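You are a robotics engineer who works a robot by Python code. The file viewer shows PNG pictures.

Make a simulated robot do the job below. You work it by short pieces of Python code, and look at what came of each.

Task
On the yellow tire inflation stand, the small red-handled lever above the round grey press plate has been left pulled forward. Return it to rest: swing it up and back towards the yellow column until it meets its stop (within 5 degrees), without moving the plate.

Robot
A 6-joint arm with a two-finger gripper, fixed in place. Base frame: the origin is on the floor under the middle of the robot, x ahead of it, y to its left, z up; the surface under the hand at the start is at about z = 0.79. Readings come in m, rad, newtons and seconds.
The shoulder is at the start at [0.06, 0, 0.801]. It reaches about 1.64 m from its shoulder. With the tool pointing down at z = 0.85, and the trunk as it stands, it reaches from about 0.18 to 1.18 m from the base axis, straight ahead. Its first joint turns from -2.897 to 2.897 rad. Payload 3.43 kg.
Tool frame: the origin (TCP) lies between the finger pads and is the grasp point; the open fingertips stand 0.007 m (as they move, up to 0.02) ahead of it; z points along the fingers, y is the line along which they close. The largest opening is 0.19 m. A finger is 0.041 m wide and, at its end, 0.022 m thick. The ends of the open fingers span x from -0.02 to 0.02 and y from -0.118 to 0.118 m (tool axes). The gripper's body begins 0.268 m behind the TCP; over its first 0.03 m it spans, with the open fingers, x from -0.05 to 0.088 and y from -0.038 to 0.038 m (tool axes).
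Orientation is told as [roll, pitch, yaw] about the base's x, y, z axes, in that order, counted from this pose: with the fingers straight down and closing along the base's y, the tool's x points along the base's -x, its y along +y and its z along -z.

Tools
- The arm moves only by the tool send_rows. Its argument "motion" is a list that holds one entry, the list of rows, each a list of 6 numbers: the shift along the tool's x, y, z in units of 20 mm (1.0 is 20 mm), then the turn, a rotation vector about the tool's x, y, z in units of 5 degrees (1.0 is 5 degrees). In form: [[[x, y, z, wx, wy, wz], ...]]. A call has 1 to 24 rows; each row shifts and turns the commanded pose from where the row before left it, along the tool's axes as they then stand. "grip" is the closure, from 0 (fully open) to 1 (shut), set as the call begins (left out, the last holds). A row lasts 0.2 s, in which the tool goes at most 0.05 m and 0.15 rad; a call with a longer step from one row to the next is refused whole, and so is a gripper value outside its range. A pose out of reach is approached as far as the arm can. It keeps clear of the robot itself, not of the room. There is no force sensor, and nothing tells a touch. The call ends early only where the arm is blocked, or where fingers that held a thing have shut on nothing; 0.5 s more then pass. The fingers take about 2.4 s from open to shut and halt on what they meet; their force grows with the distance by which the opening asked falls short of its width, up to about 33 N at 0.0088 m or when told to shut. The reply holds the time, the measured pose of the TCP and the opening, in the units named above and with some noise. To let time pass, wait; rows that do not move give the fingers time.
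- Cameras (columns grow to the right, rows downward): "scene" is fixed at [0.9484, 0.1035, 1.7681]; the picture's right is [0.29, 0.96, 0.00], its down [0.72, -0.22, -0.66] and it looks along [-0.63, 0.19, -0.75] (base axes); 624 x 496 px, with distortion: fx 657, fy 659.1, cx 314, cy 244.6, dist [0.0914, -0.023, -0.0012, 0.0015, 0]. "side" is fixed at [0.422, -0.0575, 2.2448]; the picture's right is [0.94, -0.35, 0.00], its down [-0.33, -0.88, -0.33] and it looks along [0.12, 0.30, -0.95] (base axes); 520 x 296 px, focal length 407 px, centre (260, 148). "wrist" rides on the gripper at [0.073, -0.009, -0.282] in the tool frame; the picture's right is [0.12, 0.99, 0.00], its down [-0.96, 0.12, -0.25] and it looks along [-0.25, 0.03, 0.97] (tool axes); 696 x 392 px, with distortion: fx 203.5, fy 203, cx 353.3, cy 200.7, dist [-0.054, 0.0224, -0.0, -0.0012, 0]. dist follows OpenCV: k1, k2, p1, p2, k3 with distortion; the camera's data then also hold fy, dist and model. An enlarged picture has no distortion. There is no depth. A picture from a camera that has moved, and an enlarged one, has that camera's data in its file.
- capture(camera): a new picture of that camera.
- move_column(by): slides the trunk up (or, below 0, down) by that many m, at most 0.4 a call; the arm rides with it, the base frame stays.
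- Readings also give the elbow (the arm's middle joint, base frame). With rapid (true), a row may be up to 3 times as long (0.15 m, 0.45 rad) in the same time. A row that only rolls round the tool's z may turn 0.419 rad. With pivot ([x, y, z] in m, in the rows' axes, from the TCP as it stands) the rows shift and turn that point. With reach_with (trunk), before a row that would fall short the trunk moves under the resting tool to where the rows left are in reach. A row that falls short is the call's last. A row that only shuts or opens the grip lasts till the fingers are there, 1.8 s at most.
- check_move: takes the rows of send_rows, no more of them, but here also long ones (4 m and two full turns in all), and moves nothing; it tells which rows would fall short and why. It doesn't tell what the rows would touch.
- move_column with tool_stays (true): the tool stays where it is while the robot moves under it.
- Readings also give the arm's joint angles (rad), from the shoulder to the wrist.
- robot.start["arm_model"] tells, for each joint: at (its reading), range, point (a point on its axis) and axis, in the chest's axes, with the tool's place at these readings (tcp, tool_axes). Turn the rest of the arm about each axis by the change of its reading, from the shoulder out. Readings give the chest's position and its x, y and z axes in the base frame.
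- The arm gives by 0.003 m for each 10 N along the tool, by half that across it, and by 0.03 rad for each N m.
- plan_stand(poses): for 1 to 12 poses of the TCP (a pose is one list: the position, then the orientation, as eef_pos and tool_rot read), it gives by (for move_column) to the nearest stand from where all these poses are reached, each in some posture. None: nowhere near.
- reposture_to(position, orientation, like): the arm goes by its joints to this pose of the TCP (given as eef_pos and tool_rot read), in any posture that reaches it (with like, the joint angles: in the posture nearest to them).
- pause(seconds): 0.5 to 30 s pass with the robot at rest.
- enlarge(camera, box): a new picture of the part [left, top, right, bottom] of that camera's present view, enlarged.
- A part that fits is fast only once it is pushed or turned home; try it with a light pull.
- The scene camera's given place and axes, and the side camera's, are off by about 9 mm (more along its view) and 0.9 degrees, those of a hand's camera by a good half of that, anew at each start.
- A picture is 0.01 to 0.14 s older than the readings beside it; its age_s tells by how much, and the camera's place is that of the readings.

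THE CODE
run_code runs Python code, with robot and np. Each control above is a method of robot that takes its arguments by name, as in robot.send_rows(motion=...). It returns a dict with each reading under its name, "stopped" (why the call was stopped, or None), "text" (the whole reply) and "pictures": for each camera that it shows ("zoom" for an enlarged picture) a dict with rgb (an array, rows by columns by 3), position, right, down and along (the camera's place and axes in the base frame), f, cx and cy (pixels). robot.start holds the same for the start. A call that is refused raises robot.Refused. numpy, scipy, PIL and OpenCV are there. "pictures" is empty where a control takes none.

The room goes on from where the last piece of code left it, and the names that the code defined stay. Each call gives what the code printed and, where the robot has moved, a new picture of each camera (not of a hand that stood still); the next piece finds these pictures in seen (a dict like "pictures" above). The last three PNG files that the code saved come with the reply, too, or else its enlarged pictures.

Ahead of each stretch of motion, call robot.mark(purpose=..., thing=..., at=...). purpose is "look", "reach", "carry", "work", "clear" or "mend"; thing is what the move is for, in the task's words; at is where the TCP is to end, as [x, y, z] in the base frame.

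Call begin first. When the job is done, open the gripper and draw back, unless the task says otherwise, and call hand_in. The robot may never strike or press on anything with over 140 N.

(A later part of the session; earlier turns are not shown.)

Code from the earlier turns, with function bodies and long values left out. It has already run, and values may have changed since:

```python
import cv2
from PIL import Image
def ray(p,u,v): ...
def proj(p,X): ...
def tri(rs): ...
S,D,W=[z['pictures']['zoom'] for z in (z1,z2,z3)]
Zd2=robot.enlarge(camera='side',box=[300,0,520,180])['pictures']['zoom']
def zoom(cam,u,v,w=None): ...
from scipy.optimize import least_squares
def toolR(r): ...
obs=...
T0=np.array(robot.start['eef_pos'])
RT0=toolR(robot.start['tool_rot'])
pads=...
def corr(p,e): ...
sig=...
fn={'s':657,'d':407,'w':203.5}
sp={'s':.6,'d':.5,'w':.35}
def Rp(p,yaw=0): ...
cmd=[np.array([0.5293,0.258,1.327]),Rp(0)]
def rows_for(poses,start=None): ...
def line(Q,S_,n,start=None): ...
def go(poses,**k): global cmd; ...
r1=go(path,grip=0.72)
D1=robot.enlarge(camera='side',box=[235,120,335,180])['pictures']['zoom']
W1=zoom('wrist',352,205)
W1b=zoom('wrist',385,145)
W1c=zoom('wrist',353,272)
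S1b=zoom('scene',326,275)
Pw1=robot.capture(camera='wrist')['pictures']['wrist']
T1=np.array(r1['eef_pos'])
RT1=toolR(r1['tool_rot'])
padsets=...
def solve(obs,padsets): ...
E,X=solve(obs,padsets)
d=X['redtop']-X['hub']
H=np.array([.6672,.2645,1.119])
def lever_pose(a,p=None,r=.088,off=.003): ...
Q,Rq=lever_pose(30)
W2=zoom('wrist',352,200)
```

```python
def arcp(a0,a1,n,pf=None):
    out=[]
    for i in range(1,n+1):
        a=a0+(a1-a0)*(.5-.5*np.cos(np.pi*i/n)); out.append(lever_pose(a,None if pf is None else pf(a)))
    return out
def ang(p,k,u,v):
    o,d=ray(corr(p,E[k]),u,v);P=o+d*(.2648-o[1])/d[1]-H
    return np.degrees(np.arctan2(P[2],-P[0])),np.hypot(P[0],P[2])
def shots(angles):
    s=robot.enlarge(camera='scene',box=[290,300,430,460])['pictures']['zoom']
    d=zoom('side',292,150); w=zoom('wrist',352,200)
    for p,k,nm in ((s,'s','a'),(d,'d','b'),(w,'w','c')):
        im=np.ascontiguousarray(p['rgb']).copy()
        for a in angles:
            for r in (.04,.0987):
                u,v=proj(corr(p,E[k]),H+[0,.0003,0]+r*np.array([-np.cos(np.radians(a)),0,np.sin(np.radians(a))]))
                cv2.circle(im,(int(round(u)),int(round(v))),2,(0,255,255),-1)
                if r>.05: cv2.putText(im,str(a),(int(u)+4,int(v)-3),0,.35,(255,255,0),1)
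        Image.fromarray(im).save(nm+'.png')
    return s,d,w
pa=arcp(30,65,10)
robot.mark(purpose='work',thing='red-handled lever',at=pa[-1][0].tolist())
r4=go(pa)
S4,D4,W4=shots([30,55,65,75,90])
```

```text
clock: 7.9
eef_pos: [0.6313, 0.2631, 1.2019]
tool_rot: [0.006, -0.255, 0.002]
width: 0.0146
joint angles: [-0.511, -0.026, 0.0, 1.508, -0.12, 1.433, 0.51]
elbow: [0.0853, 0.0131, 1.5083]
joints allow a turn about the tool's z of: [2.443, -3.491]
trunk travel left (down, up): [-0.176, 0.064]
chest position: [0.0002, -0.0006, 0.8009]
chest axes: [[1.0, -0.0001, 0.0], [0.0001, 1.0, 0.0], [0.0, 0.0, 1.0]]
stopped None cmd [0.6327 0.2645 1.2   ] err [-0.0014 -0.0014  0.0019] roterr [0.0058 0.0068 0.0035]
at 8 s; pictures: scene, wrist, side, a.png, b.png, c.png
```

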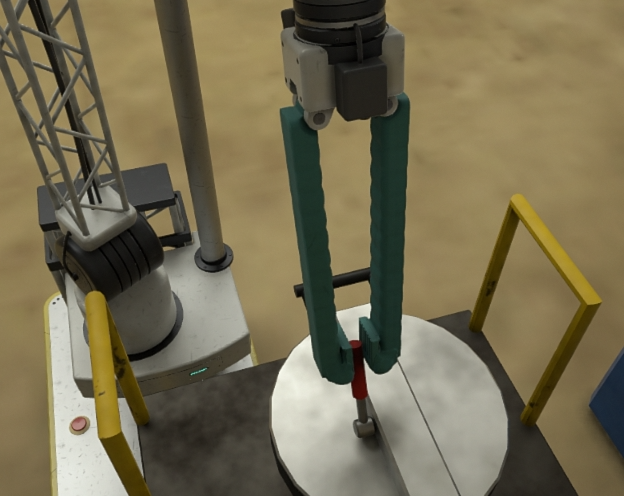

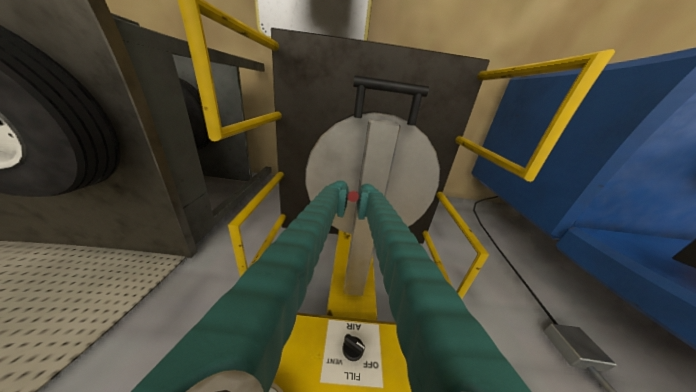

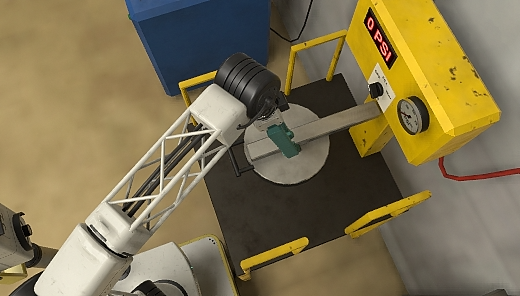

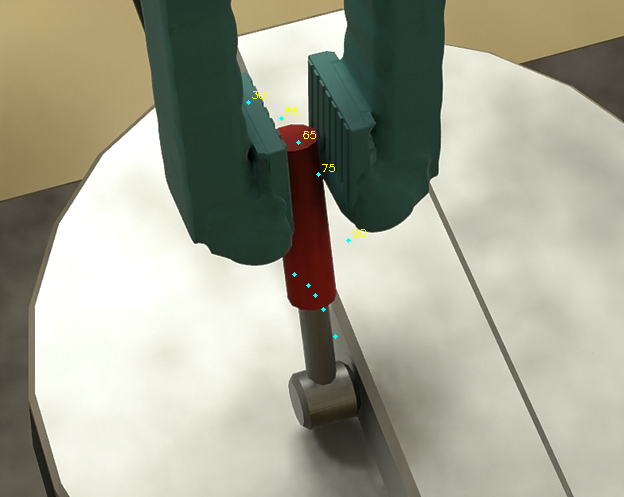

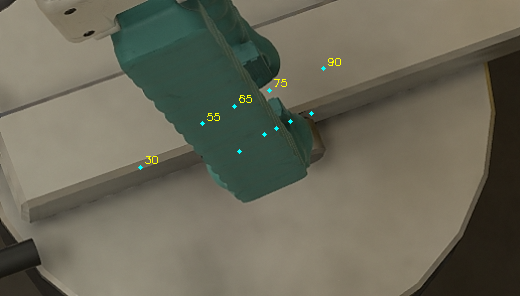

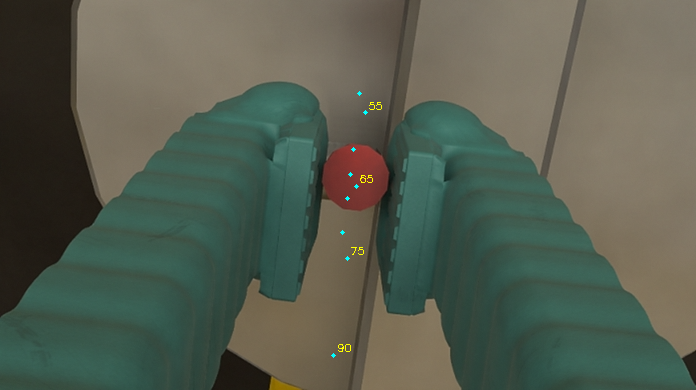

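```python
pa=arcp(65,94,9)
c=robot.check_move(motion=[rows_for(pa)])['text'];print(c)
if c.startswith('every row'):
    robot.mark(purpose='work',thing='red-handled lever',at=pa[-1][0].tolist())
    r5=go(pa)
    S5,D5,W5=shots([65,80,90,100])
```

```text
every row is in reach
clock: 10.1
eef_pos: [0.6762, 0.2638, 1.2061]
tool_rot: [-0.001, 0.25, 0.001]
width: 0.0146
joint angles: [-0.353, 0.33, 0.0, 1.031, 0.094, 2.014, 0.382]
elbow: [0.3183, 0.0952, 1.4545]
joints allow a turn about the tool's z of: [2.618, -3.316]
trunk travel left (down, up): [-0.176, 0.064]
chest position: [0.0003, -0.0005, 0.801]
chest axes: [[1.0, 0.0, -0.0001], [0.0, 1.0, -0.0001], [0.0001, 0.0001, 1.0]]
stopped None cmd [0.6763 0.2645 1.2066] err [-0.0001 -0.0007 -0.0005] roterr [-0.001   0.0057  0.0012]
at 10 s; pictures: scene, wrist, side, a.png, b.png, c.png
```

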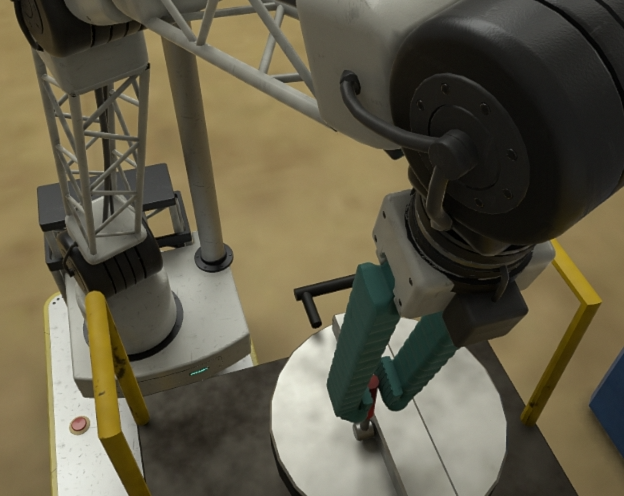

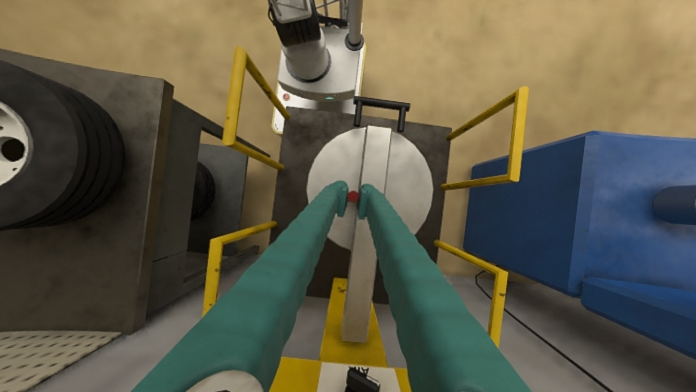

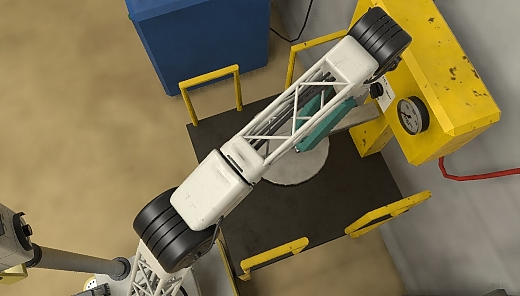

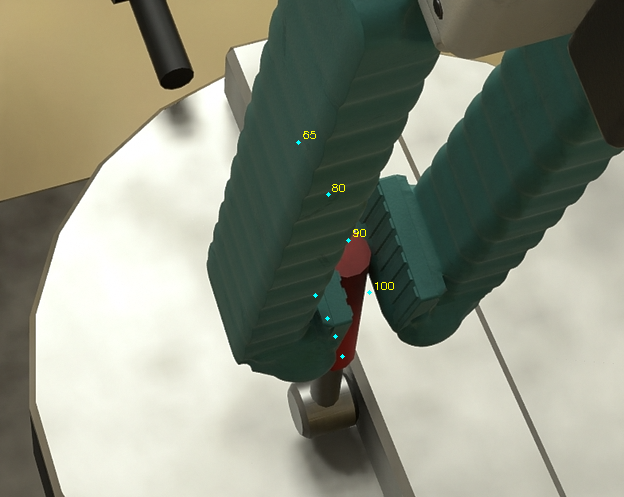

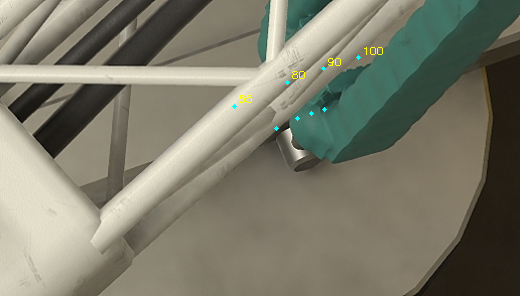

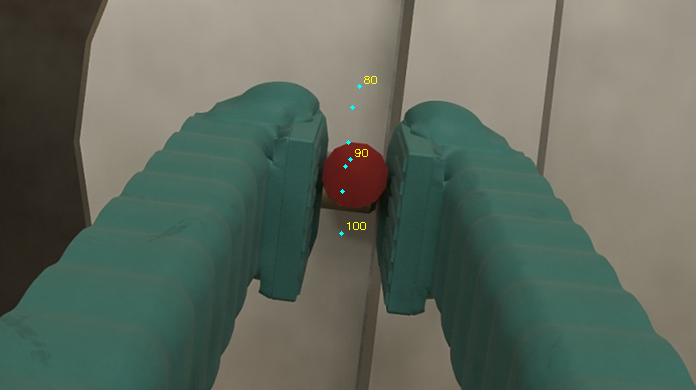

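```python
print('now',ang(W5,'w',355,175),'before',ang(W4,'w',355,177),ang(W2,'w',355,182))
o,d=ray(corr(Pw1,E['w']),345,345);print('box top edge',o+d*(.91-o[0])/d[0])
def uvec(a): return np.array([-np.cos(np.radians(a)),0,np.sin(np.radians(a))])
offs=cmd[0]-(H+.09*uvec(92));print(offs)
def arc2(a0,a1,p0,p1,n):
    out=[]
    for i in range(1,n+1):
        s=.5-.5*np.cos(np.pi*i/n); out.append((H+.09*uvec(a0+(a1-a0)*s)+offs,Rp(p0+(p1-p0)*s)))
    return out
pa=arc2(92,104,-14,-13,5)
c=robot.check_move(motion=[rows_for(pa)])['text'];print(c)
if c.startswith('every row'):
    robot.mark(purpose='work',thing='red-handled lever',at=pa[-1][0].tolist())
    r6=go(pa)
    S6,D6,W6=shots([90,100,110,120])
```

```text
now (np.float64(91.80465479627671), np.float64(0.1539169555897597)) before (np.float64(64.08079513938141), np.float64(0.08569315848142924)) (np.float64(29.909406660885473), np.float64(0.09049196026476385))
box top edge [0.91   0.2961 1.4486]
[ 0.006   0.     -0.0024]
every row is in reach
clock: 11.4
eef_pos: [0.695, 0.2645, 1.204]
tool_rot: [-0.003, 0.228, 0.003]
width: 0.012
joint angles: [-0.349, 0.347, 0.0, 1.004, 0.084, 2.005, 0.374]
elbow: [0.3281, 0.0944, 1.4509]
joints allow a turn about the tool's z of: [2.618, -3.316]
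trunk travel left (down, up): [-0.176, 0.064]
chest position: [0.0003, -0.0005, 0.8009]
chest axes: [[1.0, 0.0, -0.0001], [0.0, 1.0, -0.0001], [0.0001, 0.0001, 1.0]]
stopped in row 5: the held thing left the tool; the commanded pose is now the measured one
stopped stopped in row 5: the held thing left the tool; the commanded pose is now the measured one cmd [0.695  0.2645 1.204 ] err [0. 0. 0.] roterr [-0.0029  0.0011  0.0037]
at 11 s; pictures: scene, wrist, side, a.png, b.png, c.png
```

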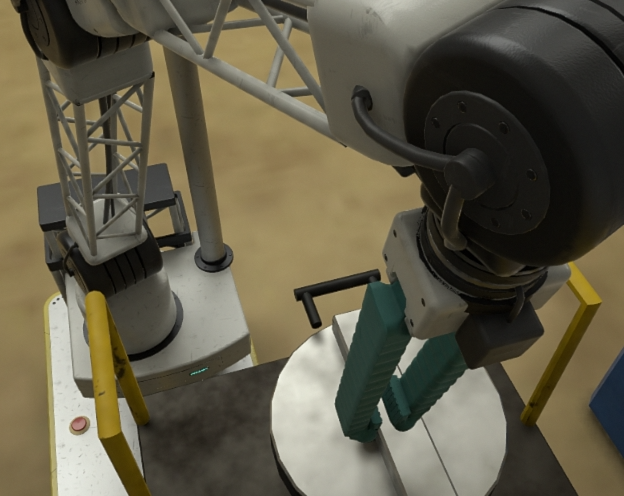

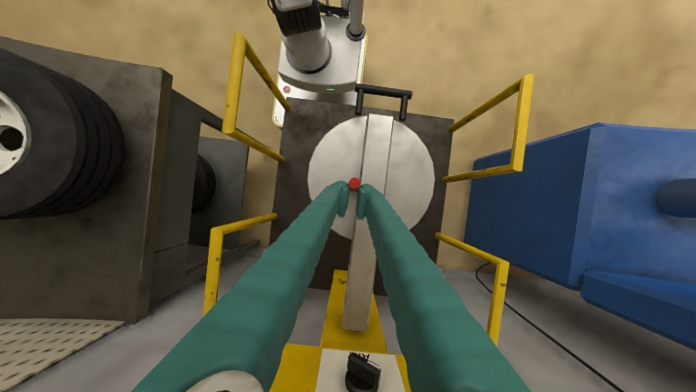

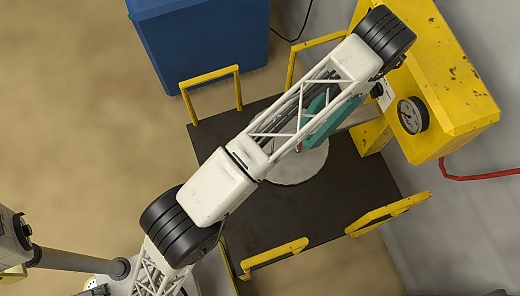

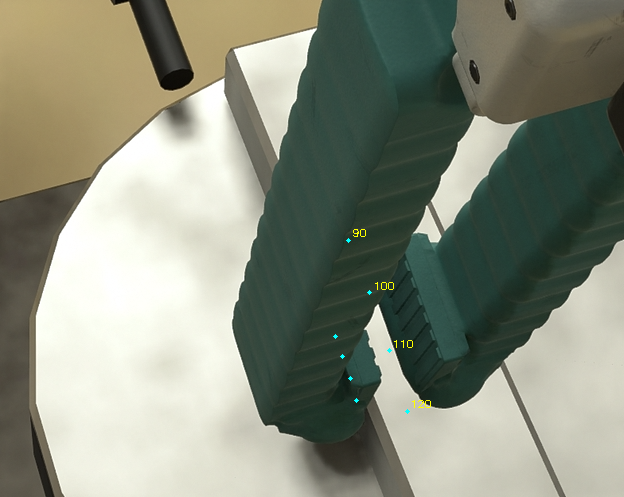

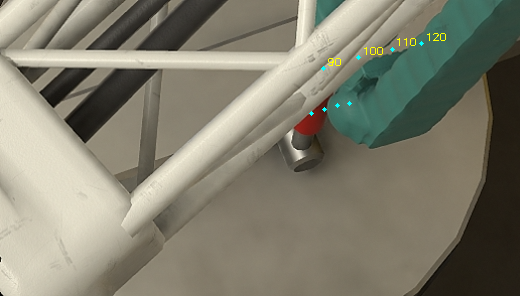

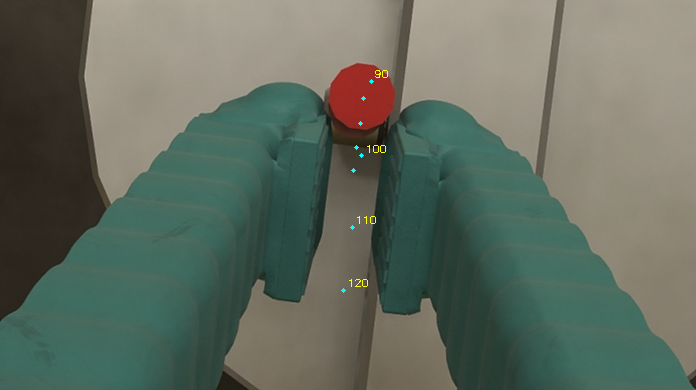

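```python
def redc(p):
    im=p['rgb'].astype(int);m=((im[...,0]>1.6*im[...,1])&(im[...,0]>50)).astype(np.uint8)
    n,l,st,c=cv2.connectedComponentsWithStats(m);i=1+np.argmax(st[1:,4]);return st[i],c[i]
for nm,p in (('W1',W1),('W2',W2),('W4',W4),('W5',W5),('W6',W6)):
    st,c=redc(p);q=corr(p,E['w']);o,d=ray(q,*c)
    print(nm,st,c,'hub pred',proj(q,H),'cam',o,'tip@z',o+d*(1.2185-o[2])/d[2])
ims=[cv2.resize(p['rgb'][v-70:v+70,u-60:u+60],None,fx=4,fy=4,interpolation=cv2.INTER_CUBIC) for p,u,v in ((W1,357,112),(W5,355,180),(W6,360,105))]
Image.fromarray(np.clip(np.hstack(ims)*1.5,0,255).astype(np.uint8)).save('a.png')
ims=[cv2.resize(p['rgb'][80:190,260:360],None,fx=6,fy=6,interpolation=cv2.INTER_CUBIC) for p in (D5,D6)]
Image.fromarray(np.hstack(ims)).save('b.png')
Image.fromarray(np.vstack([W5['rgb'],W6['rgb']])).save('c.png')
```

```text
W1 [ 329   85   56   57 2463] [356.8429 113.1076] hub pred [351.1349 105.9281] cam [0.2773 0.258  1.3332] tip@z [0.4887 0.2628 1.2185]
W2 [ 321  149   67   68 3537] [354.3042 182.4037] hub pred [348.711  166.6333] cam [0.3326 0.2577 1.295 ] tip@z [0.4825 0.2618 1.2185]
W4 [ 322  144   67   67 3497] [355.2742 176.6992] hub pred [346.1922 167.964 ] cam [0.494  0.2553 1.4559] tip@z [0.6179 0.264  1.2185]
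W5 [ 322  142   66   67 3404] [354.3866 175.1172] hub pred [341.2265 169.9002] cam [0.6776 0.2588 1.4966] tip@z [0.6707 0.2661 1.2185]
W6 [ 328   63   68   74 3764] [360.5999  98.6613] hub pred [357.7987 106.2732] cam [0.6905 0.2572 1.4937] tip@z [0.6716 0.263  1.2185]
at 11 s; pictures: a.png, b.png, c.png
```

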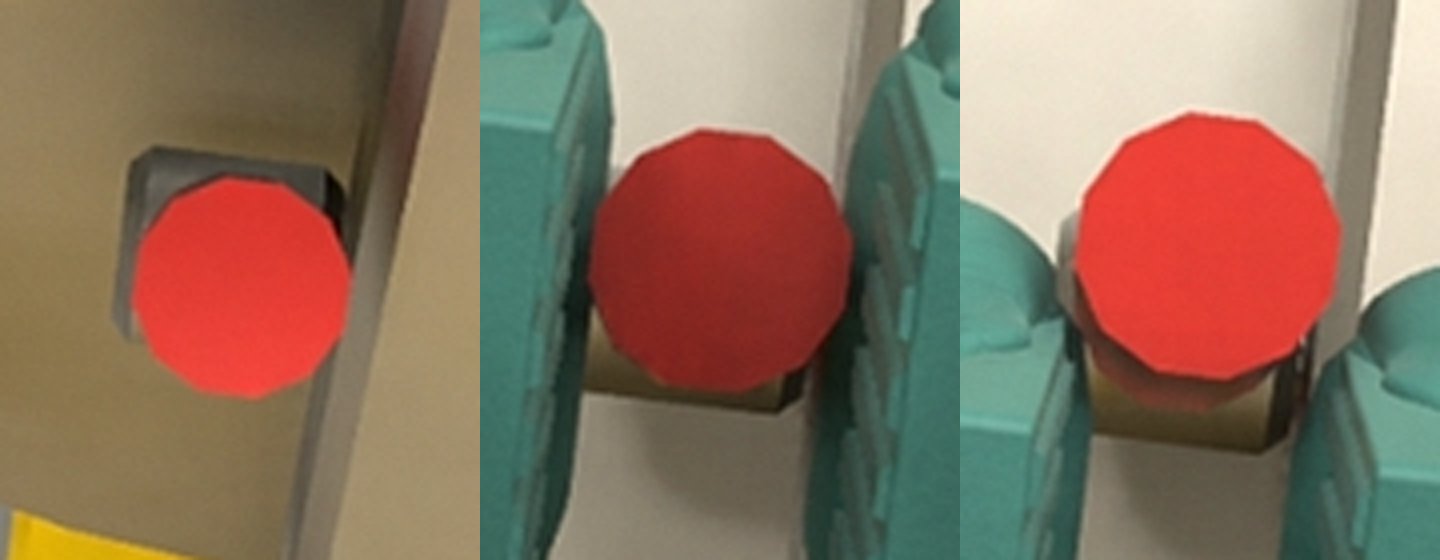

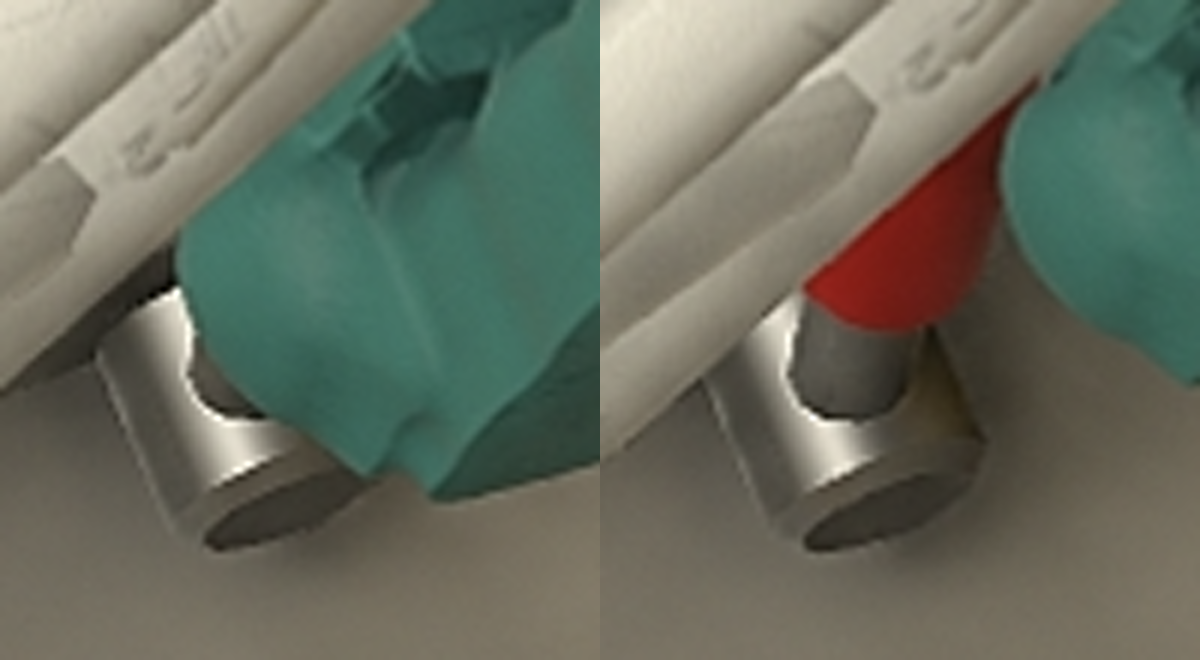

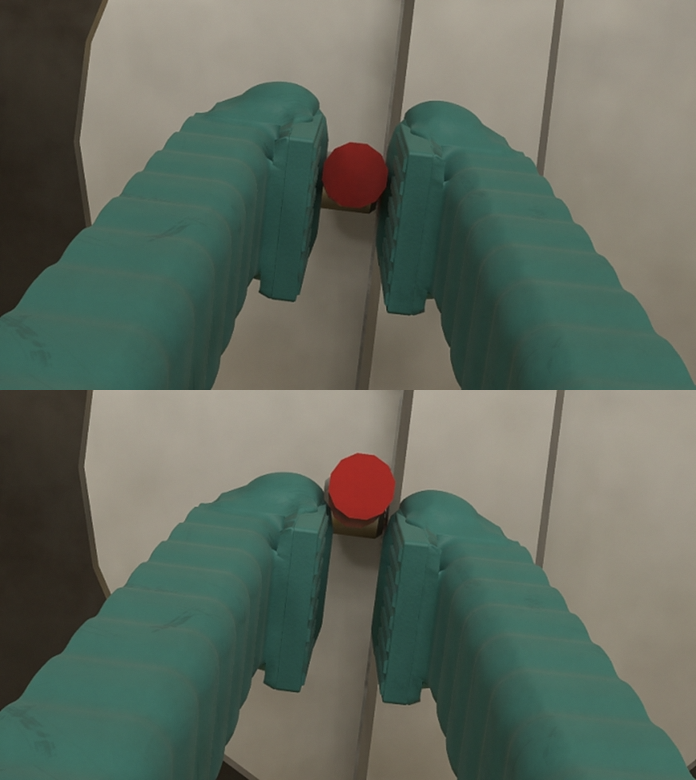

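```python
cmd=[np.array(r6['eef_pos']),toolR(r6['tool_rot'])]
end=np.array([.60,.2645,1.34]);Pst=cmd[0].copy();ctrl=Pst+[.012,0,.12]
base=line(end,Rp(10),11);pa=[]
for i,(q,Rr) in enumerate(base,1):
    s=.5-.5*np.cos(np.pi*i/11)
    c1=Pst+[.008,0,.06];c2=Pst+[.005,0,.11]
    pa.append(((1-s)**3*Pst+3*s*(1-s)**2*c1+3*s*s*(1-s)*c2+s**3*end,Rr))
print(np.array([p[0] for p in pa]))
c=robot.check_move(motion=[rows_for(pa)])['text'];print(c)
if c.startswith('every row'):
    robot.mark(purpose='clear',thing='red-handled lever',at=end.tolist())
    r7=go(pa,grip=0.0)
    S7,D7,W7=shots([80,90,100])
    S8=robot.enlarge(camera='scene',box=[290,290,430,460])['pictures']['zoom']
    Image.fromarray(((S8['rgb'].astype(int)+S['rgb'])//2).astype(np.uint8)).save('c.png')
```

```text
[[0.6955 0.2645 1.2076]
 [0.6967 0.2645 1.2181]
 [0.6977 0.2645 1.2341]
 [0.697  0.2645 1.2537]
 [0.6924 0.2645 1.2746]
 [0.6819 0.2645 1.2944]
 [0.665  0.2645 1.3114]
 [0.6435 0.2645 1.3245]
 [0.622  0.2645 1.3334]
 [0.606  0.2645 1.3384]
 [0.6    0.2645 1.34  ]]
every row is in reach
clock: 14.1
eef_pos: [0.5999, 0.265, 1.3386]
tool_rot: [0.003, -0.175, 0.0]
width: 0.1895
joint angles: [-0.515, 0.051, 0.0, 1.122, -0.087, 1.815, 0.487]
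elbow: [0.1313, 0.0407, 1.5055]
joints allow a turn about the tool's z of: [2.443, -3.491]
trunk travel left (down, up): [-0.176, 0.064]
chest position: [0.0003, -0.0005, 0.8009]
chest axes: [[1.0, 0.0, -0.0001], [0.0, 1.0, -0.0001], [0.0001, 0.0001, 1.0]]
stopped None cmd [0.6    0.2645 1.34  ] err [-0.0001  0.0005 -0.0014] roterr [ 0.003  -0.0005  0.0005]
at 14 s; pictures: scene, wrist, side, a.png, b.png, c.png
```

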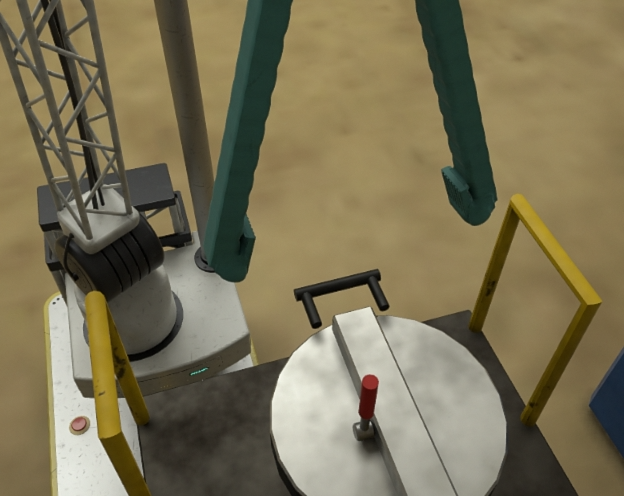

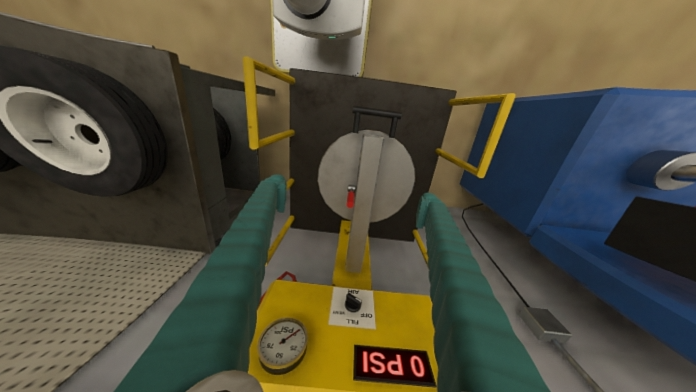

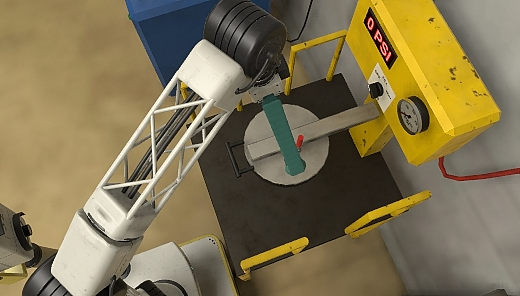

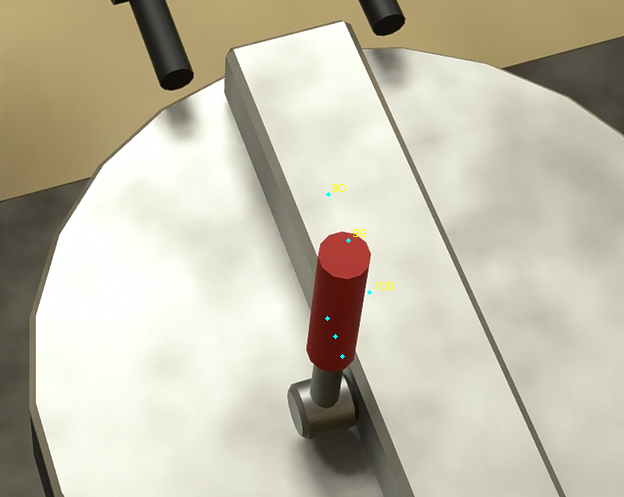

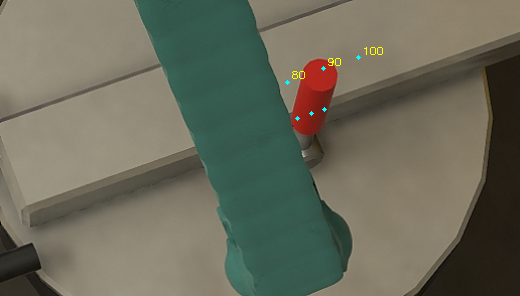

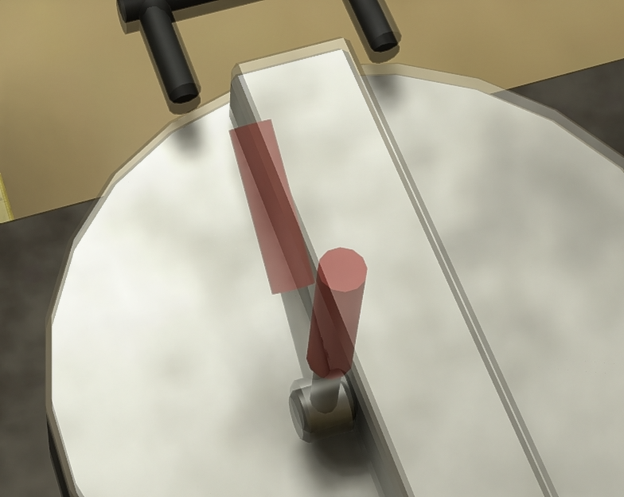

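```python
def warp_to(p,ref):
    s=ref['f']/p['f'];M=np.array([[s,0,ref['cx']-s*p['cx']],[0,s,ref['cy']-s*p['cy']]])
    return cv2.warpAffine(p['rgb'],M,ref['rgb'].shape[1::-1],flags=cv2.INTER_CUBIC)
def shift(p,ref,u,v,h=22,sr=20):
    a=warp_to(p,ref).astype(np.float32);t=ref['rgb'][v-h:v+h,u-h:u+h].astype(np.float32)
    m=cv2.matchTemplate(a[v-h-sr:v+h+sr,u-h-sr:u+h+sr],t,cv2.TM_CCOEFF_NORMED)
    m2=cv2.resize(m,None,fx=10,fy=10,interpolation=cv2.INTER_CUBIC);j,i=np.unravel_index(m2.argmax(),m2.shape)
    return np.array([(i+.5)/10-.5-sr,(j+.5)/10-.5-sr]),m.max()
q=corr(S,E['s']);Jz=(proj(q,X['pegL']+[0,0,.001])-proj(q,X['pegL']));Jx=(proj(q,X['pegL']+[.001,0,0])-proj(q,X['pegL']));print(Jz,Jx)
S9=robot.enlarge(camera='scene',box=[290,290,430,460])['pictures']['zoom']
for nm in ('S1','S2','S4','S5','S6','S7','S8','S9'):
    d,sc=shift(globals()[nm],S,184,88);print(nm,d,round(float(sc),3),'dz mm',d@Jz/(Jz@Jz))
D9=robot.enlarge(camera='side',box=[235,120,335,180])['pictures']['zoom']
print('side',shift(D9,D1,103,200,14),proj(corr(D1,E['d']),X['beamL']+[0,0,.001])-proj(corr(D1,E['d']),X['beamL']))
Zd9=robot.enlarge(camera='side',box=[300,0,520,180])['pictures']['zoom']
Image.fromarray(np.vstack([Zd2['rgb'],Zd9['rgb']])).resize((1040,1184)).save('a.png')
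Image.fromarray(((D9['rgb'].astype(int)+D1['rgb'])//2).astype(np.uint8)).resize((1040,592)).save('b.png')
Zw9=robot.enlarge(camera='wrist',box=[200,100,530,320])['pictures']['zoom']
Image.fromarray(Zw9['rgb']).save('c.png')
```

```text
[ 0.029 -1.467] [0.7699 2.0029]
S1 [-0.25 -0.15] 0.99 dz mm 0.09883944216451122
S2 [-20.35  18.85] 0.481 dz mm -13.118672814214193
S4 [18.45 14.85] 0.281 dz mm -9.870033023505739
S5 [-0.35 10.35] 0.99 dz mm -7.057181380185457
S6 [-0.35 11.25] 0.992 dz mm -7.670439044891347
S7 [-0.35 11.25] 0.993 dz mm -7.670439044891347
S8 [-0.35 11.15] 0.994 dz mm -7.602299304368469
S9 [-0.35 11.15] 0.994 dz mm -7.602299304368469
side (array([0.45, 3.85]), np.float32(0.6128061)) [-0.0242 -0.5302]
at 14 s; pictures: a.png, b.png, c.png
```

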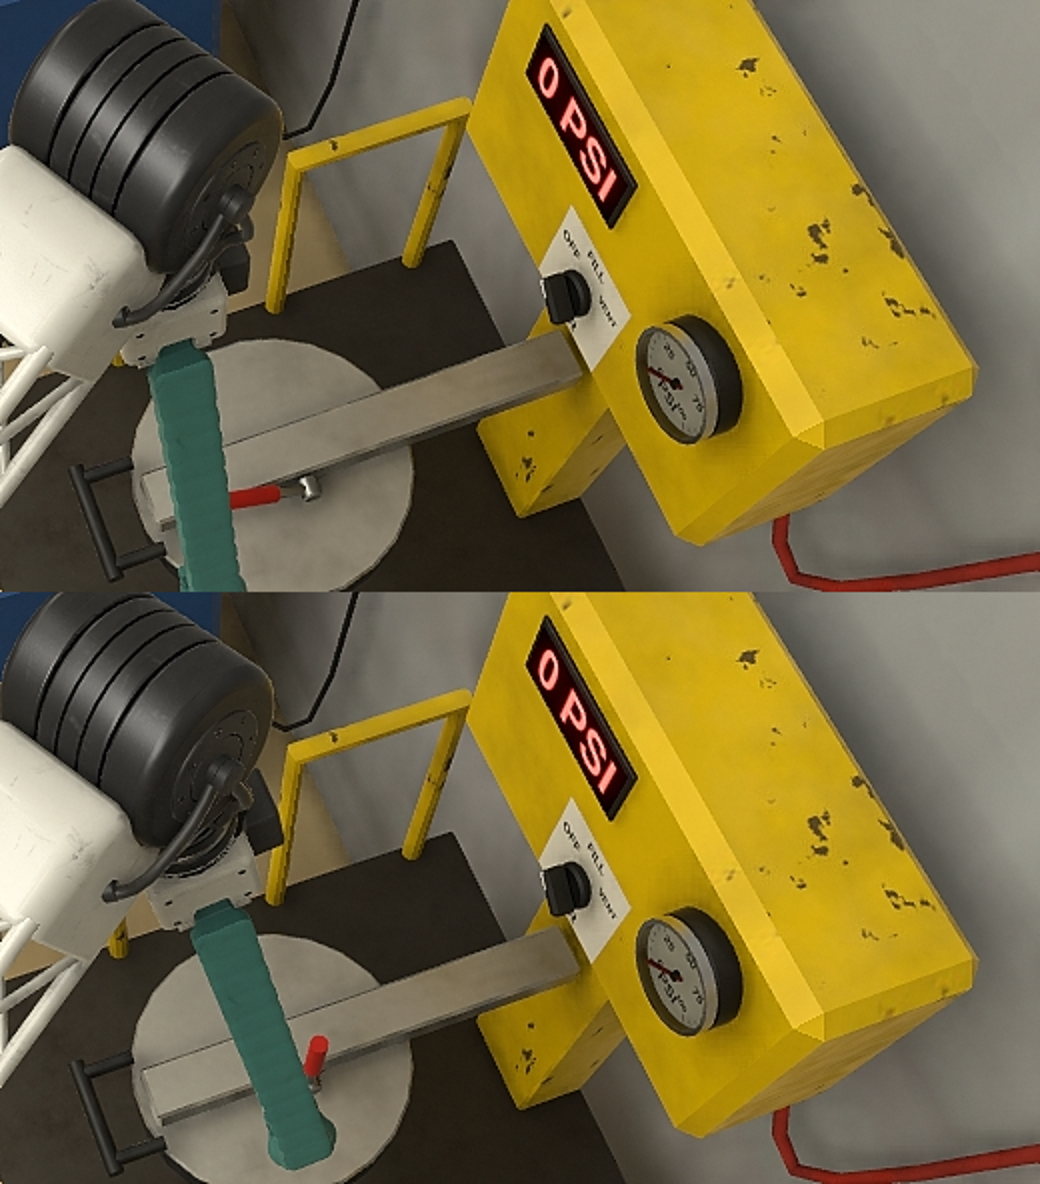

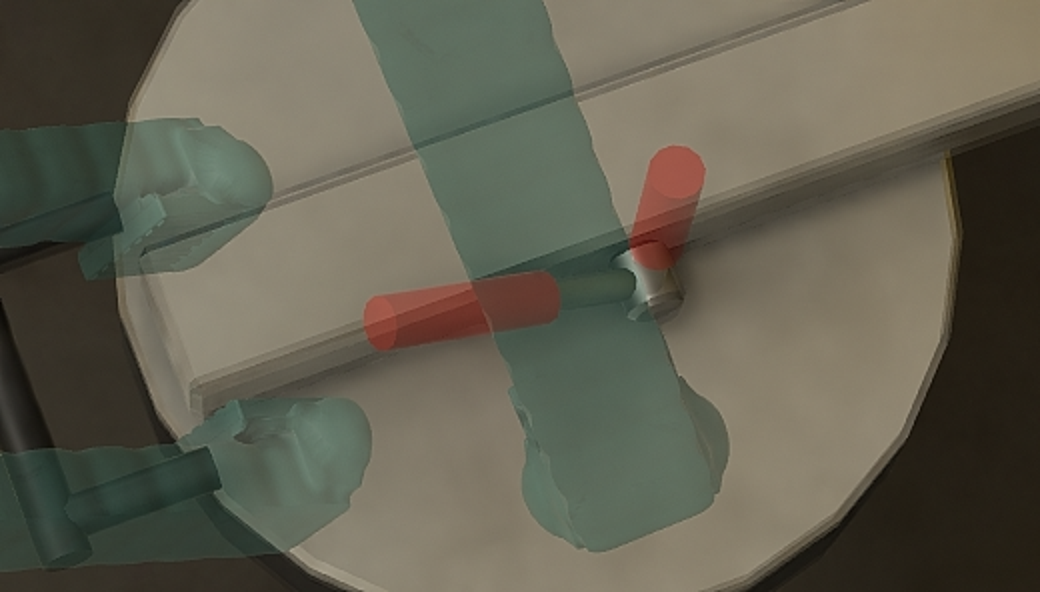

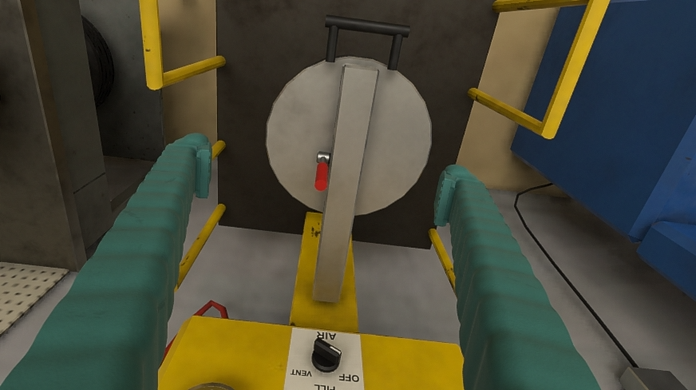

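```python
for nm in ('S2','S4','S5','S9'):
    print(nm,shift(globals()[nm],S,112,180,26,16))
tip,e=tri([ray(corr(S7,E['s']),344,255),ray(corr(D7,E['d']),320,75),ray(corr(Zw9,E['w']),321,185)]);print('tip',tip,e)
G=np.array([.669,.2645,1.189]);Pst=cmd[0].copy()
base=line(G,Rp(0),12);pa=[]
for i,(q_,Rr) in enumerate(base,1):
    s=.5-.5*np.cos(np.pi*i/12)
    c1=Pst+[.04,0,-.02];c2=G+[0,0,.09]
    pa.append(((1-s)**3*Pst+3*s*(1-s)**2*c1+3*s*s*(1-s)*c2+s**3*G,Rr))
c=robot.check_move(motion=[rows_for(pa)])['text'];print(c)
if c.startswith('every row') and np.linalg.norm(tip-[.669,.2645,1.211])<.005:
    robot.mark(purpose='mend',thing='press plate, by the red-handled lever',at=G.tolist())
    r8=go(pa,grip=0.76)
    r9=go([(G,Rp(0))],grip=0.955)
    S10=robot.enlarge(camera='scene',box=[290,290,430,460])['pictures']['zoom']
    W10=zoom('wrist',352,200)
    d,sc=shift(S10,S,184,88);print(d,sc,'dz mm',d@Jz/(Jz@Jz))
```

```text
S2 (array([ 0.45, -0.35]), np.float32(0.9703007))
S4 (array([0.35, 0.45]), np.float32(0.9924094))
S5 (array([0.65, 9.65]), np.float32(0.9781284))
S9 (array([ 0.55, 10.45]), np.float32(0.97773886))
tip [0.6672 0.2647 1.2095] [0.0006, 0.0006, 0.0007]
every row is in reach
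clock: 16.8
eef_pos: [0.6697, 0.2623, 1.1887]
tool_rot: [-0.001, -0.002, 0.0]
width: 0.045
joint angles: [-0.41, 0.161, 0.0, 1.283, -0.002, 1.696, 0.408]
elbow: [0.207, 0.0631, 1.4917]
joints allow a turn about the tool's z of: [2.443, -3.316]
trunk travel left (down, up): [-0.176, 0.064]
chest position: [0.0003, -0.0005, 0.8009]
chest axes: [[1.0, 0.0, -0.0001], [0.0, 1.0, -0.0002], [0.0001, 0.0002, 1.0]]
stopped None cmd [0.669  0.2645 1.189 ] err [ 0.0007 -0.0022 -0.0003] roterr [-0.001 -0.002 -0.   ]
clock: 18.4
eef_pos: [0.6697, 0.2627, 1.1886]
tool_rot: [-0.001, -0.002, 0.0]
width: 0.0149
joint angles: [-0.41, 0.162, 0.0, 1.283, -0.002, 1.696, 0.408]
elbow: [0.207, 0.0631, 1.4917]
joints allow a turn about the tool's z of: [2.443, -3.316]
trunk travel left (down, up): [-0.176, 0.064]
chest position: [0.0002, -0.0005, 0.8009]
chest axes: [[1.0, 0.0, 0.0], [0.0, 1.0, -0.0001], [0.0, 0.0001, 1.0]]
stopped None cmd [0.669  0.2645 1.189 ] err [ 0.0007 -0.0018 -0.0004] roterr [-0.001 -0.002 -0.   ]
[-0.55 11.25] 0.9402059 dz mm -7.673135179787187
at 18 s; pictures: scene, wrist, side, 067_zoom.png, 068_zoom.png
```

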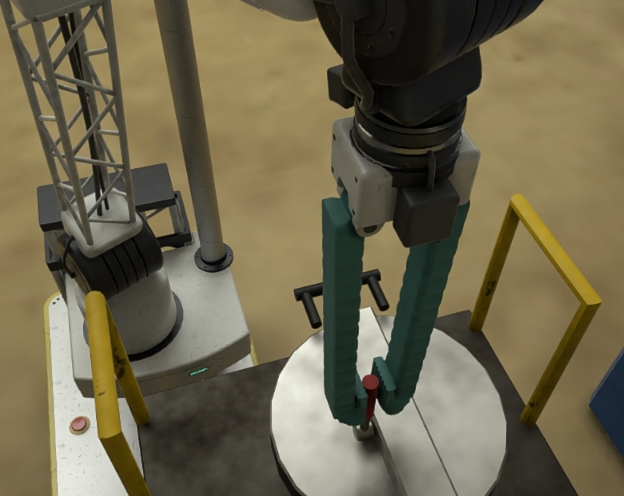

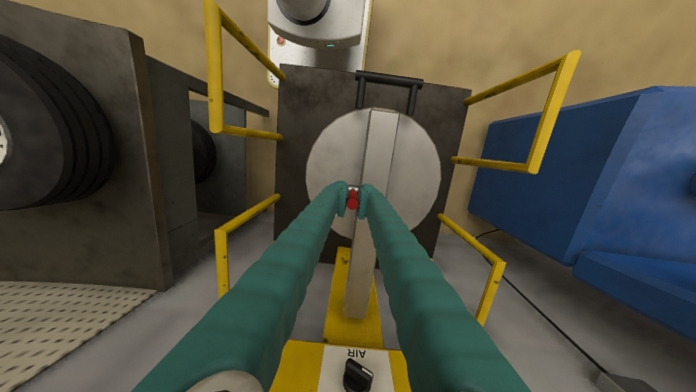

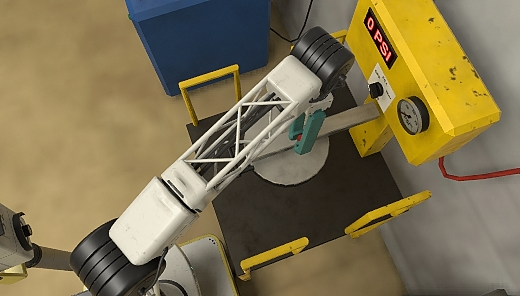

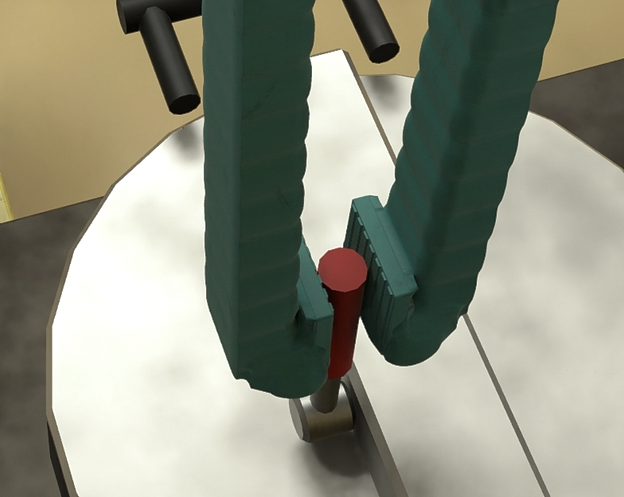

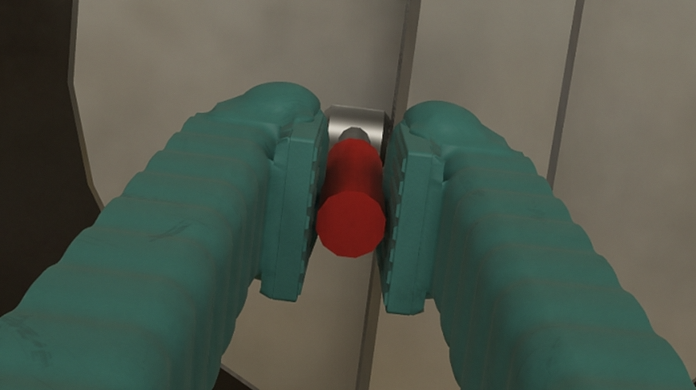

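```python
def check():
    s=robot.enlarge(camera='scene',box=[290,290,430,460])['pictures']['zoom']
    d,sc=shift(s,S,178,88,18);print(d,sc,'dz mm',d@Jz/(Jz@Jz))
    return s
G2=G+[.001,0,.009]
robot.mark(purpose='mend',thing='press plate, by the red-handled lever',at=G2.tolist())
r10=go(line(G2,Rp(0),5))
S11=check();W11=zoom('wrist',352,200)
```

```text
clock: 19.7
eef_pos: [0.6686, 0.2636, 1.193]
tool_rot: [-0.005, 0.001, 0.0]
width: 0.0149
joint angles: [-0.412, 0.164, 0.0, 1.271, -0.005, 1.707, 0.412]
elbow: [0.2126, 0.0626, 1.4911]
joints allow a turn about the tool's z of: [2.443, -3.316]
trunk travel left (down, up): [-0.176, 0.064]
chest position: [0.0005, -0.0005, 0.8008]
chest axes: [[1.0, -0.0003, -0.0004], [0.0003, 1.0, -0.0001], [0.0004, 0.0001, 1.0]]
stopped None cmd [0.67   0.2645 1.198 ] err [-0.0014 -0.0009 -0.005 ] roterr [-0.005  0.001  0.   ]
[-0.25 11.25] 0.99257874 dz mm -7.669090977443425
at 20 s; pictures: scene, wrist, side, 071_zoom.png, 072_zoom.png
```

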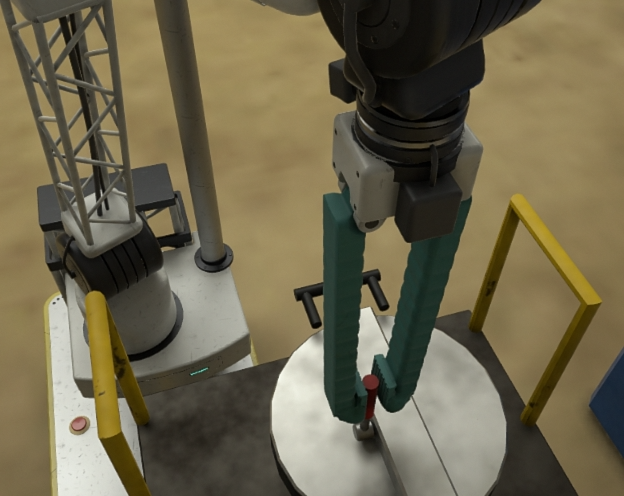

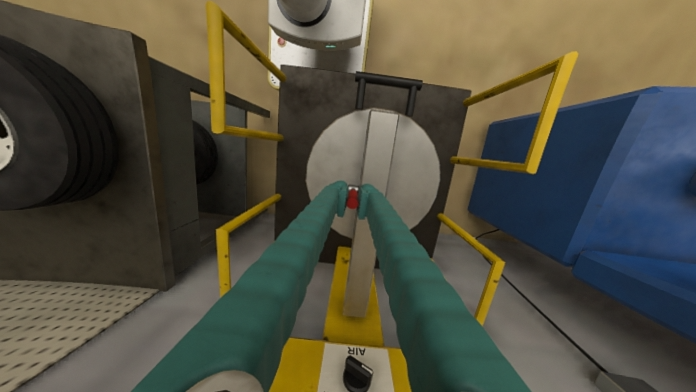

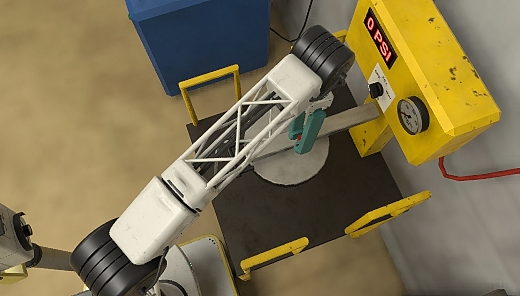

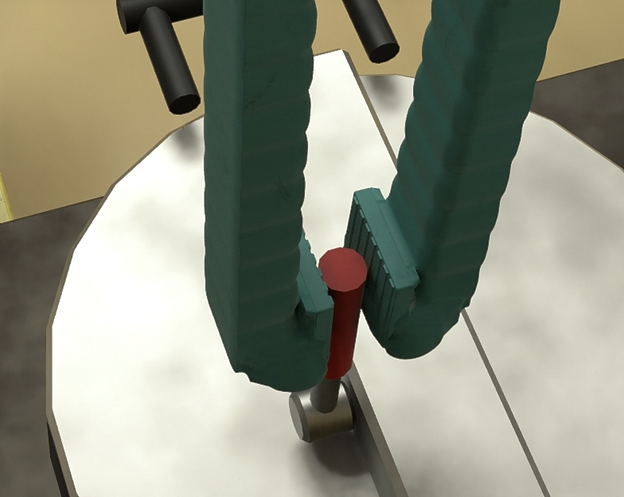

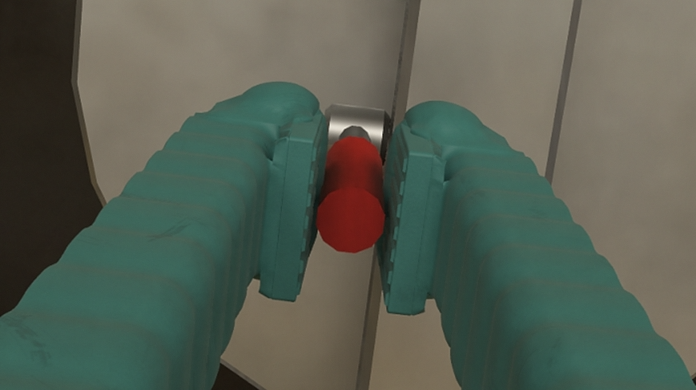

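```python
print(robot.capture(camera='wrist')['text'])
G3=G2+[0,0,.007]
robot.mark(purpose='mend',thing='press plate, by the red-handled lever',at=G3.tolist())
r11=go([(G2,Rp(0))]*2+line(G3,Rp(0),3),grip=1.0)
S12=check();W12=zoom('wrist',352,200)
```

```text
taken
clock: 21.1
eef_pos: [0.6695, 0.2644, 1.1995]
tool_rot: [-0.001, 0.003, -0.001]
width: 0.0149
joint angles: [-0.408, 0.168, 0.0, 1.257, 0.0, 1.721, 0.408]
elbow: [0.2102, 0.0643, 1.4898]
joints allow a turn about the tool's z of: [2.443, -3.316]
trunk travel left (down, up): [-0.176, 0.064]
chest position: [0.0004, -0.0005, 0.8008]
chest axes: [[1.0, -0.0001, -0.0004], [0.0001, 1.0, -0.0001], [0.0004, 0.0001, 1.0]]
stopped None cmd [0.67   0.2645 1.205 ] err [-0.0005 -0.0001 -0.0055] roterr [-0.001  0.003 -0.001]
[-0.05  4.35] 0.99142593 dz mm -2.9647527464690953
at 21 s; pictures: scene, wrist, side, 076_zoom.png, 077_zoom.png
```

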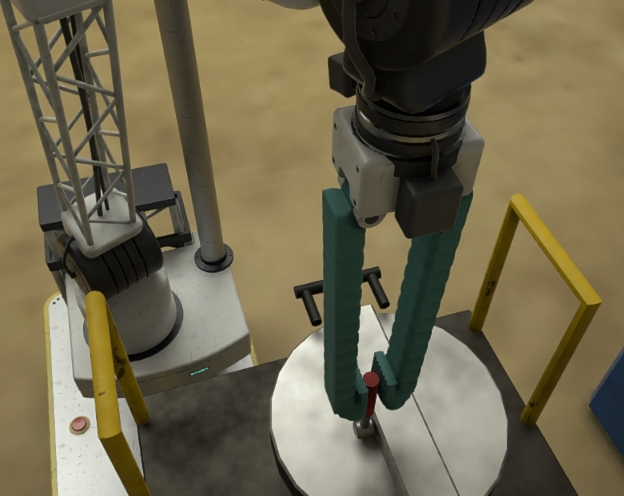

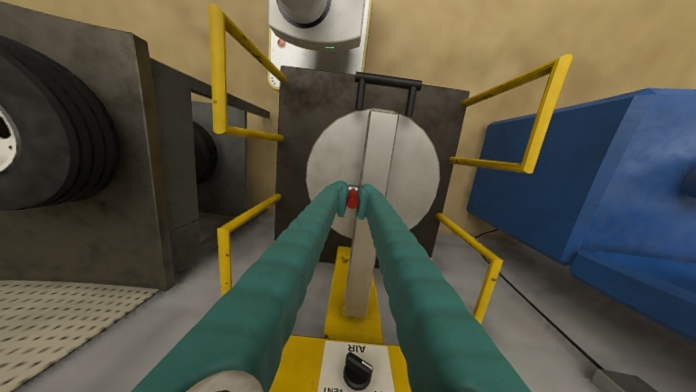

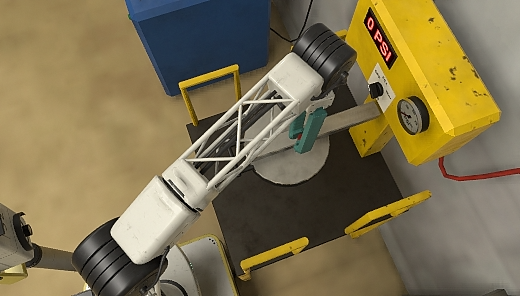

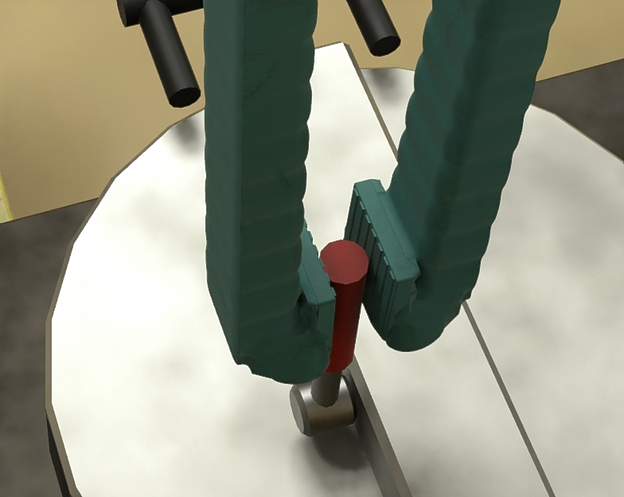

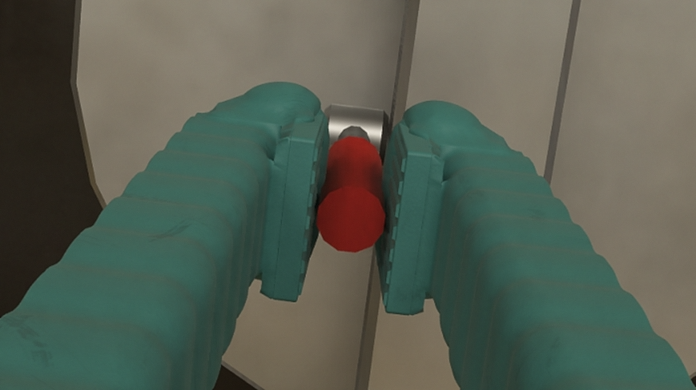

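```python
G4=G3+[.0005,0,.0035]
robot.mark(purpose='mend',thing='press plate, by the red-handled lever',at=G4.tolist())
r12=go(line(G4,Rp(0),3))
S13=check()
```

```text
clock: 21.9
eef_pos: [0.6691, 0.2632, 1.2006]
tool_rot: [-0.001, 0.005, -0.001]
width: 0.0149
joint angles: [-0.408, 0.169, 0.0, 1.248, 0.0, 1.728, 0.408]
elbow: [0.2138, 0.0657, 1.4907]
joints allow a turn about the tool's z of: [2.443, -3.316]
trunk travel left (down, up): [-0.176, 0.064]
chest position: [0.0004, -0.0005, 0.8008]
chest axes: [[1.0, 0.0002, -0.0003], [-0.0002, 1.0, -0.0002], [0.0003, 0.0002, 1.0]]
stopped None cmd [0.6705 0.2645 1.2085] err [-0.0014 -0.0013 -0.0079] roterr [-0.001  0.005 -0.001]
[-0.05  0.55] 0.9907382 dz mm -0.37544260659978257
at 22 s; pictures: scene, wrist, side, 080_zoom.png
```

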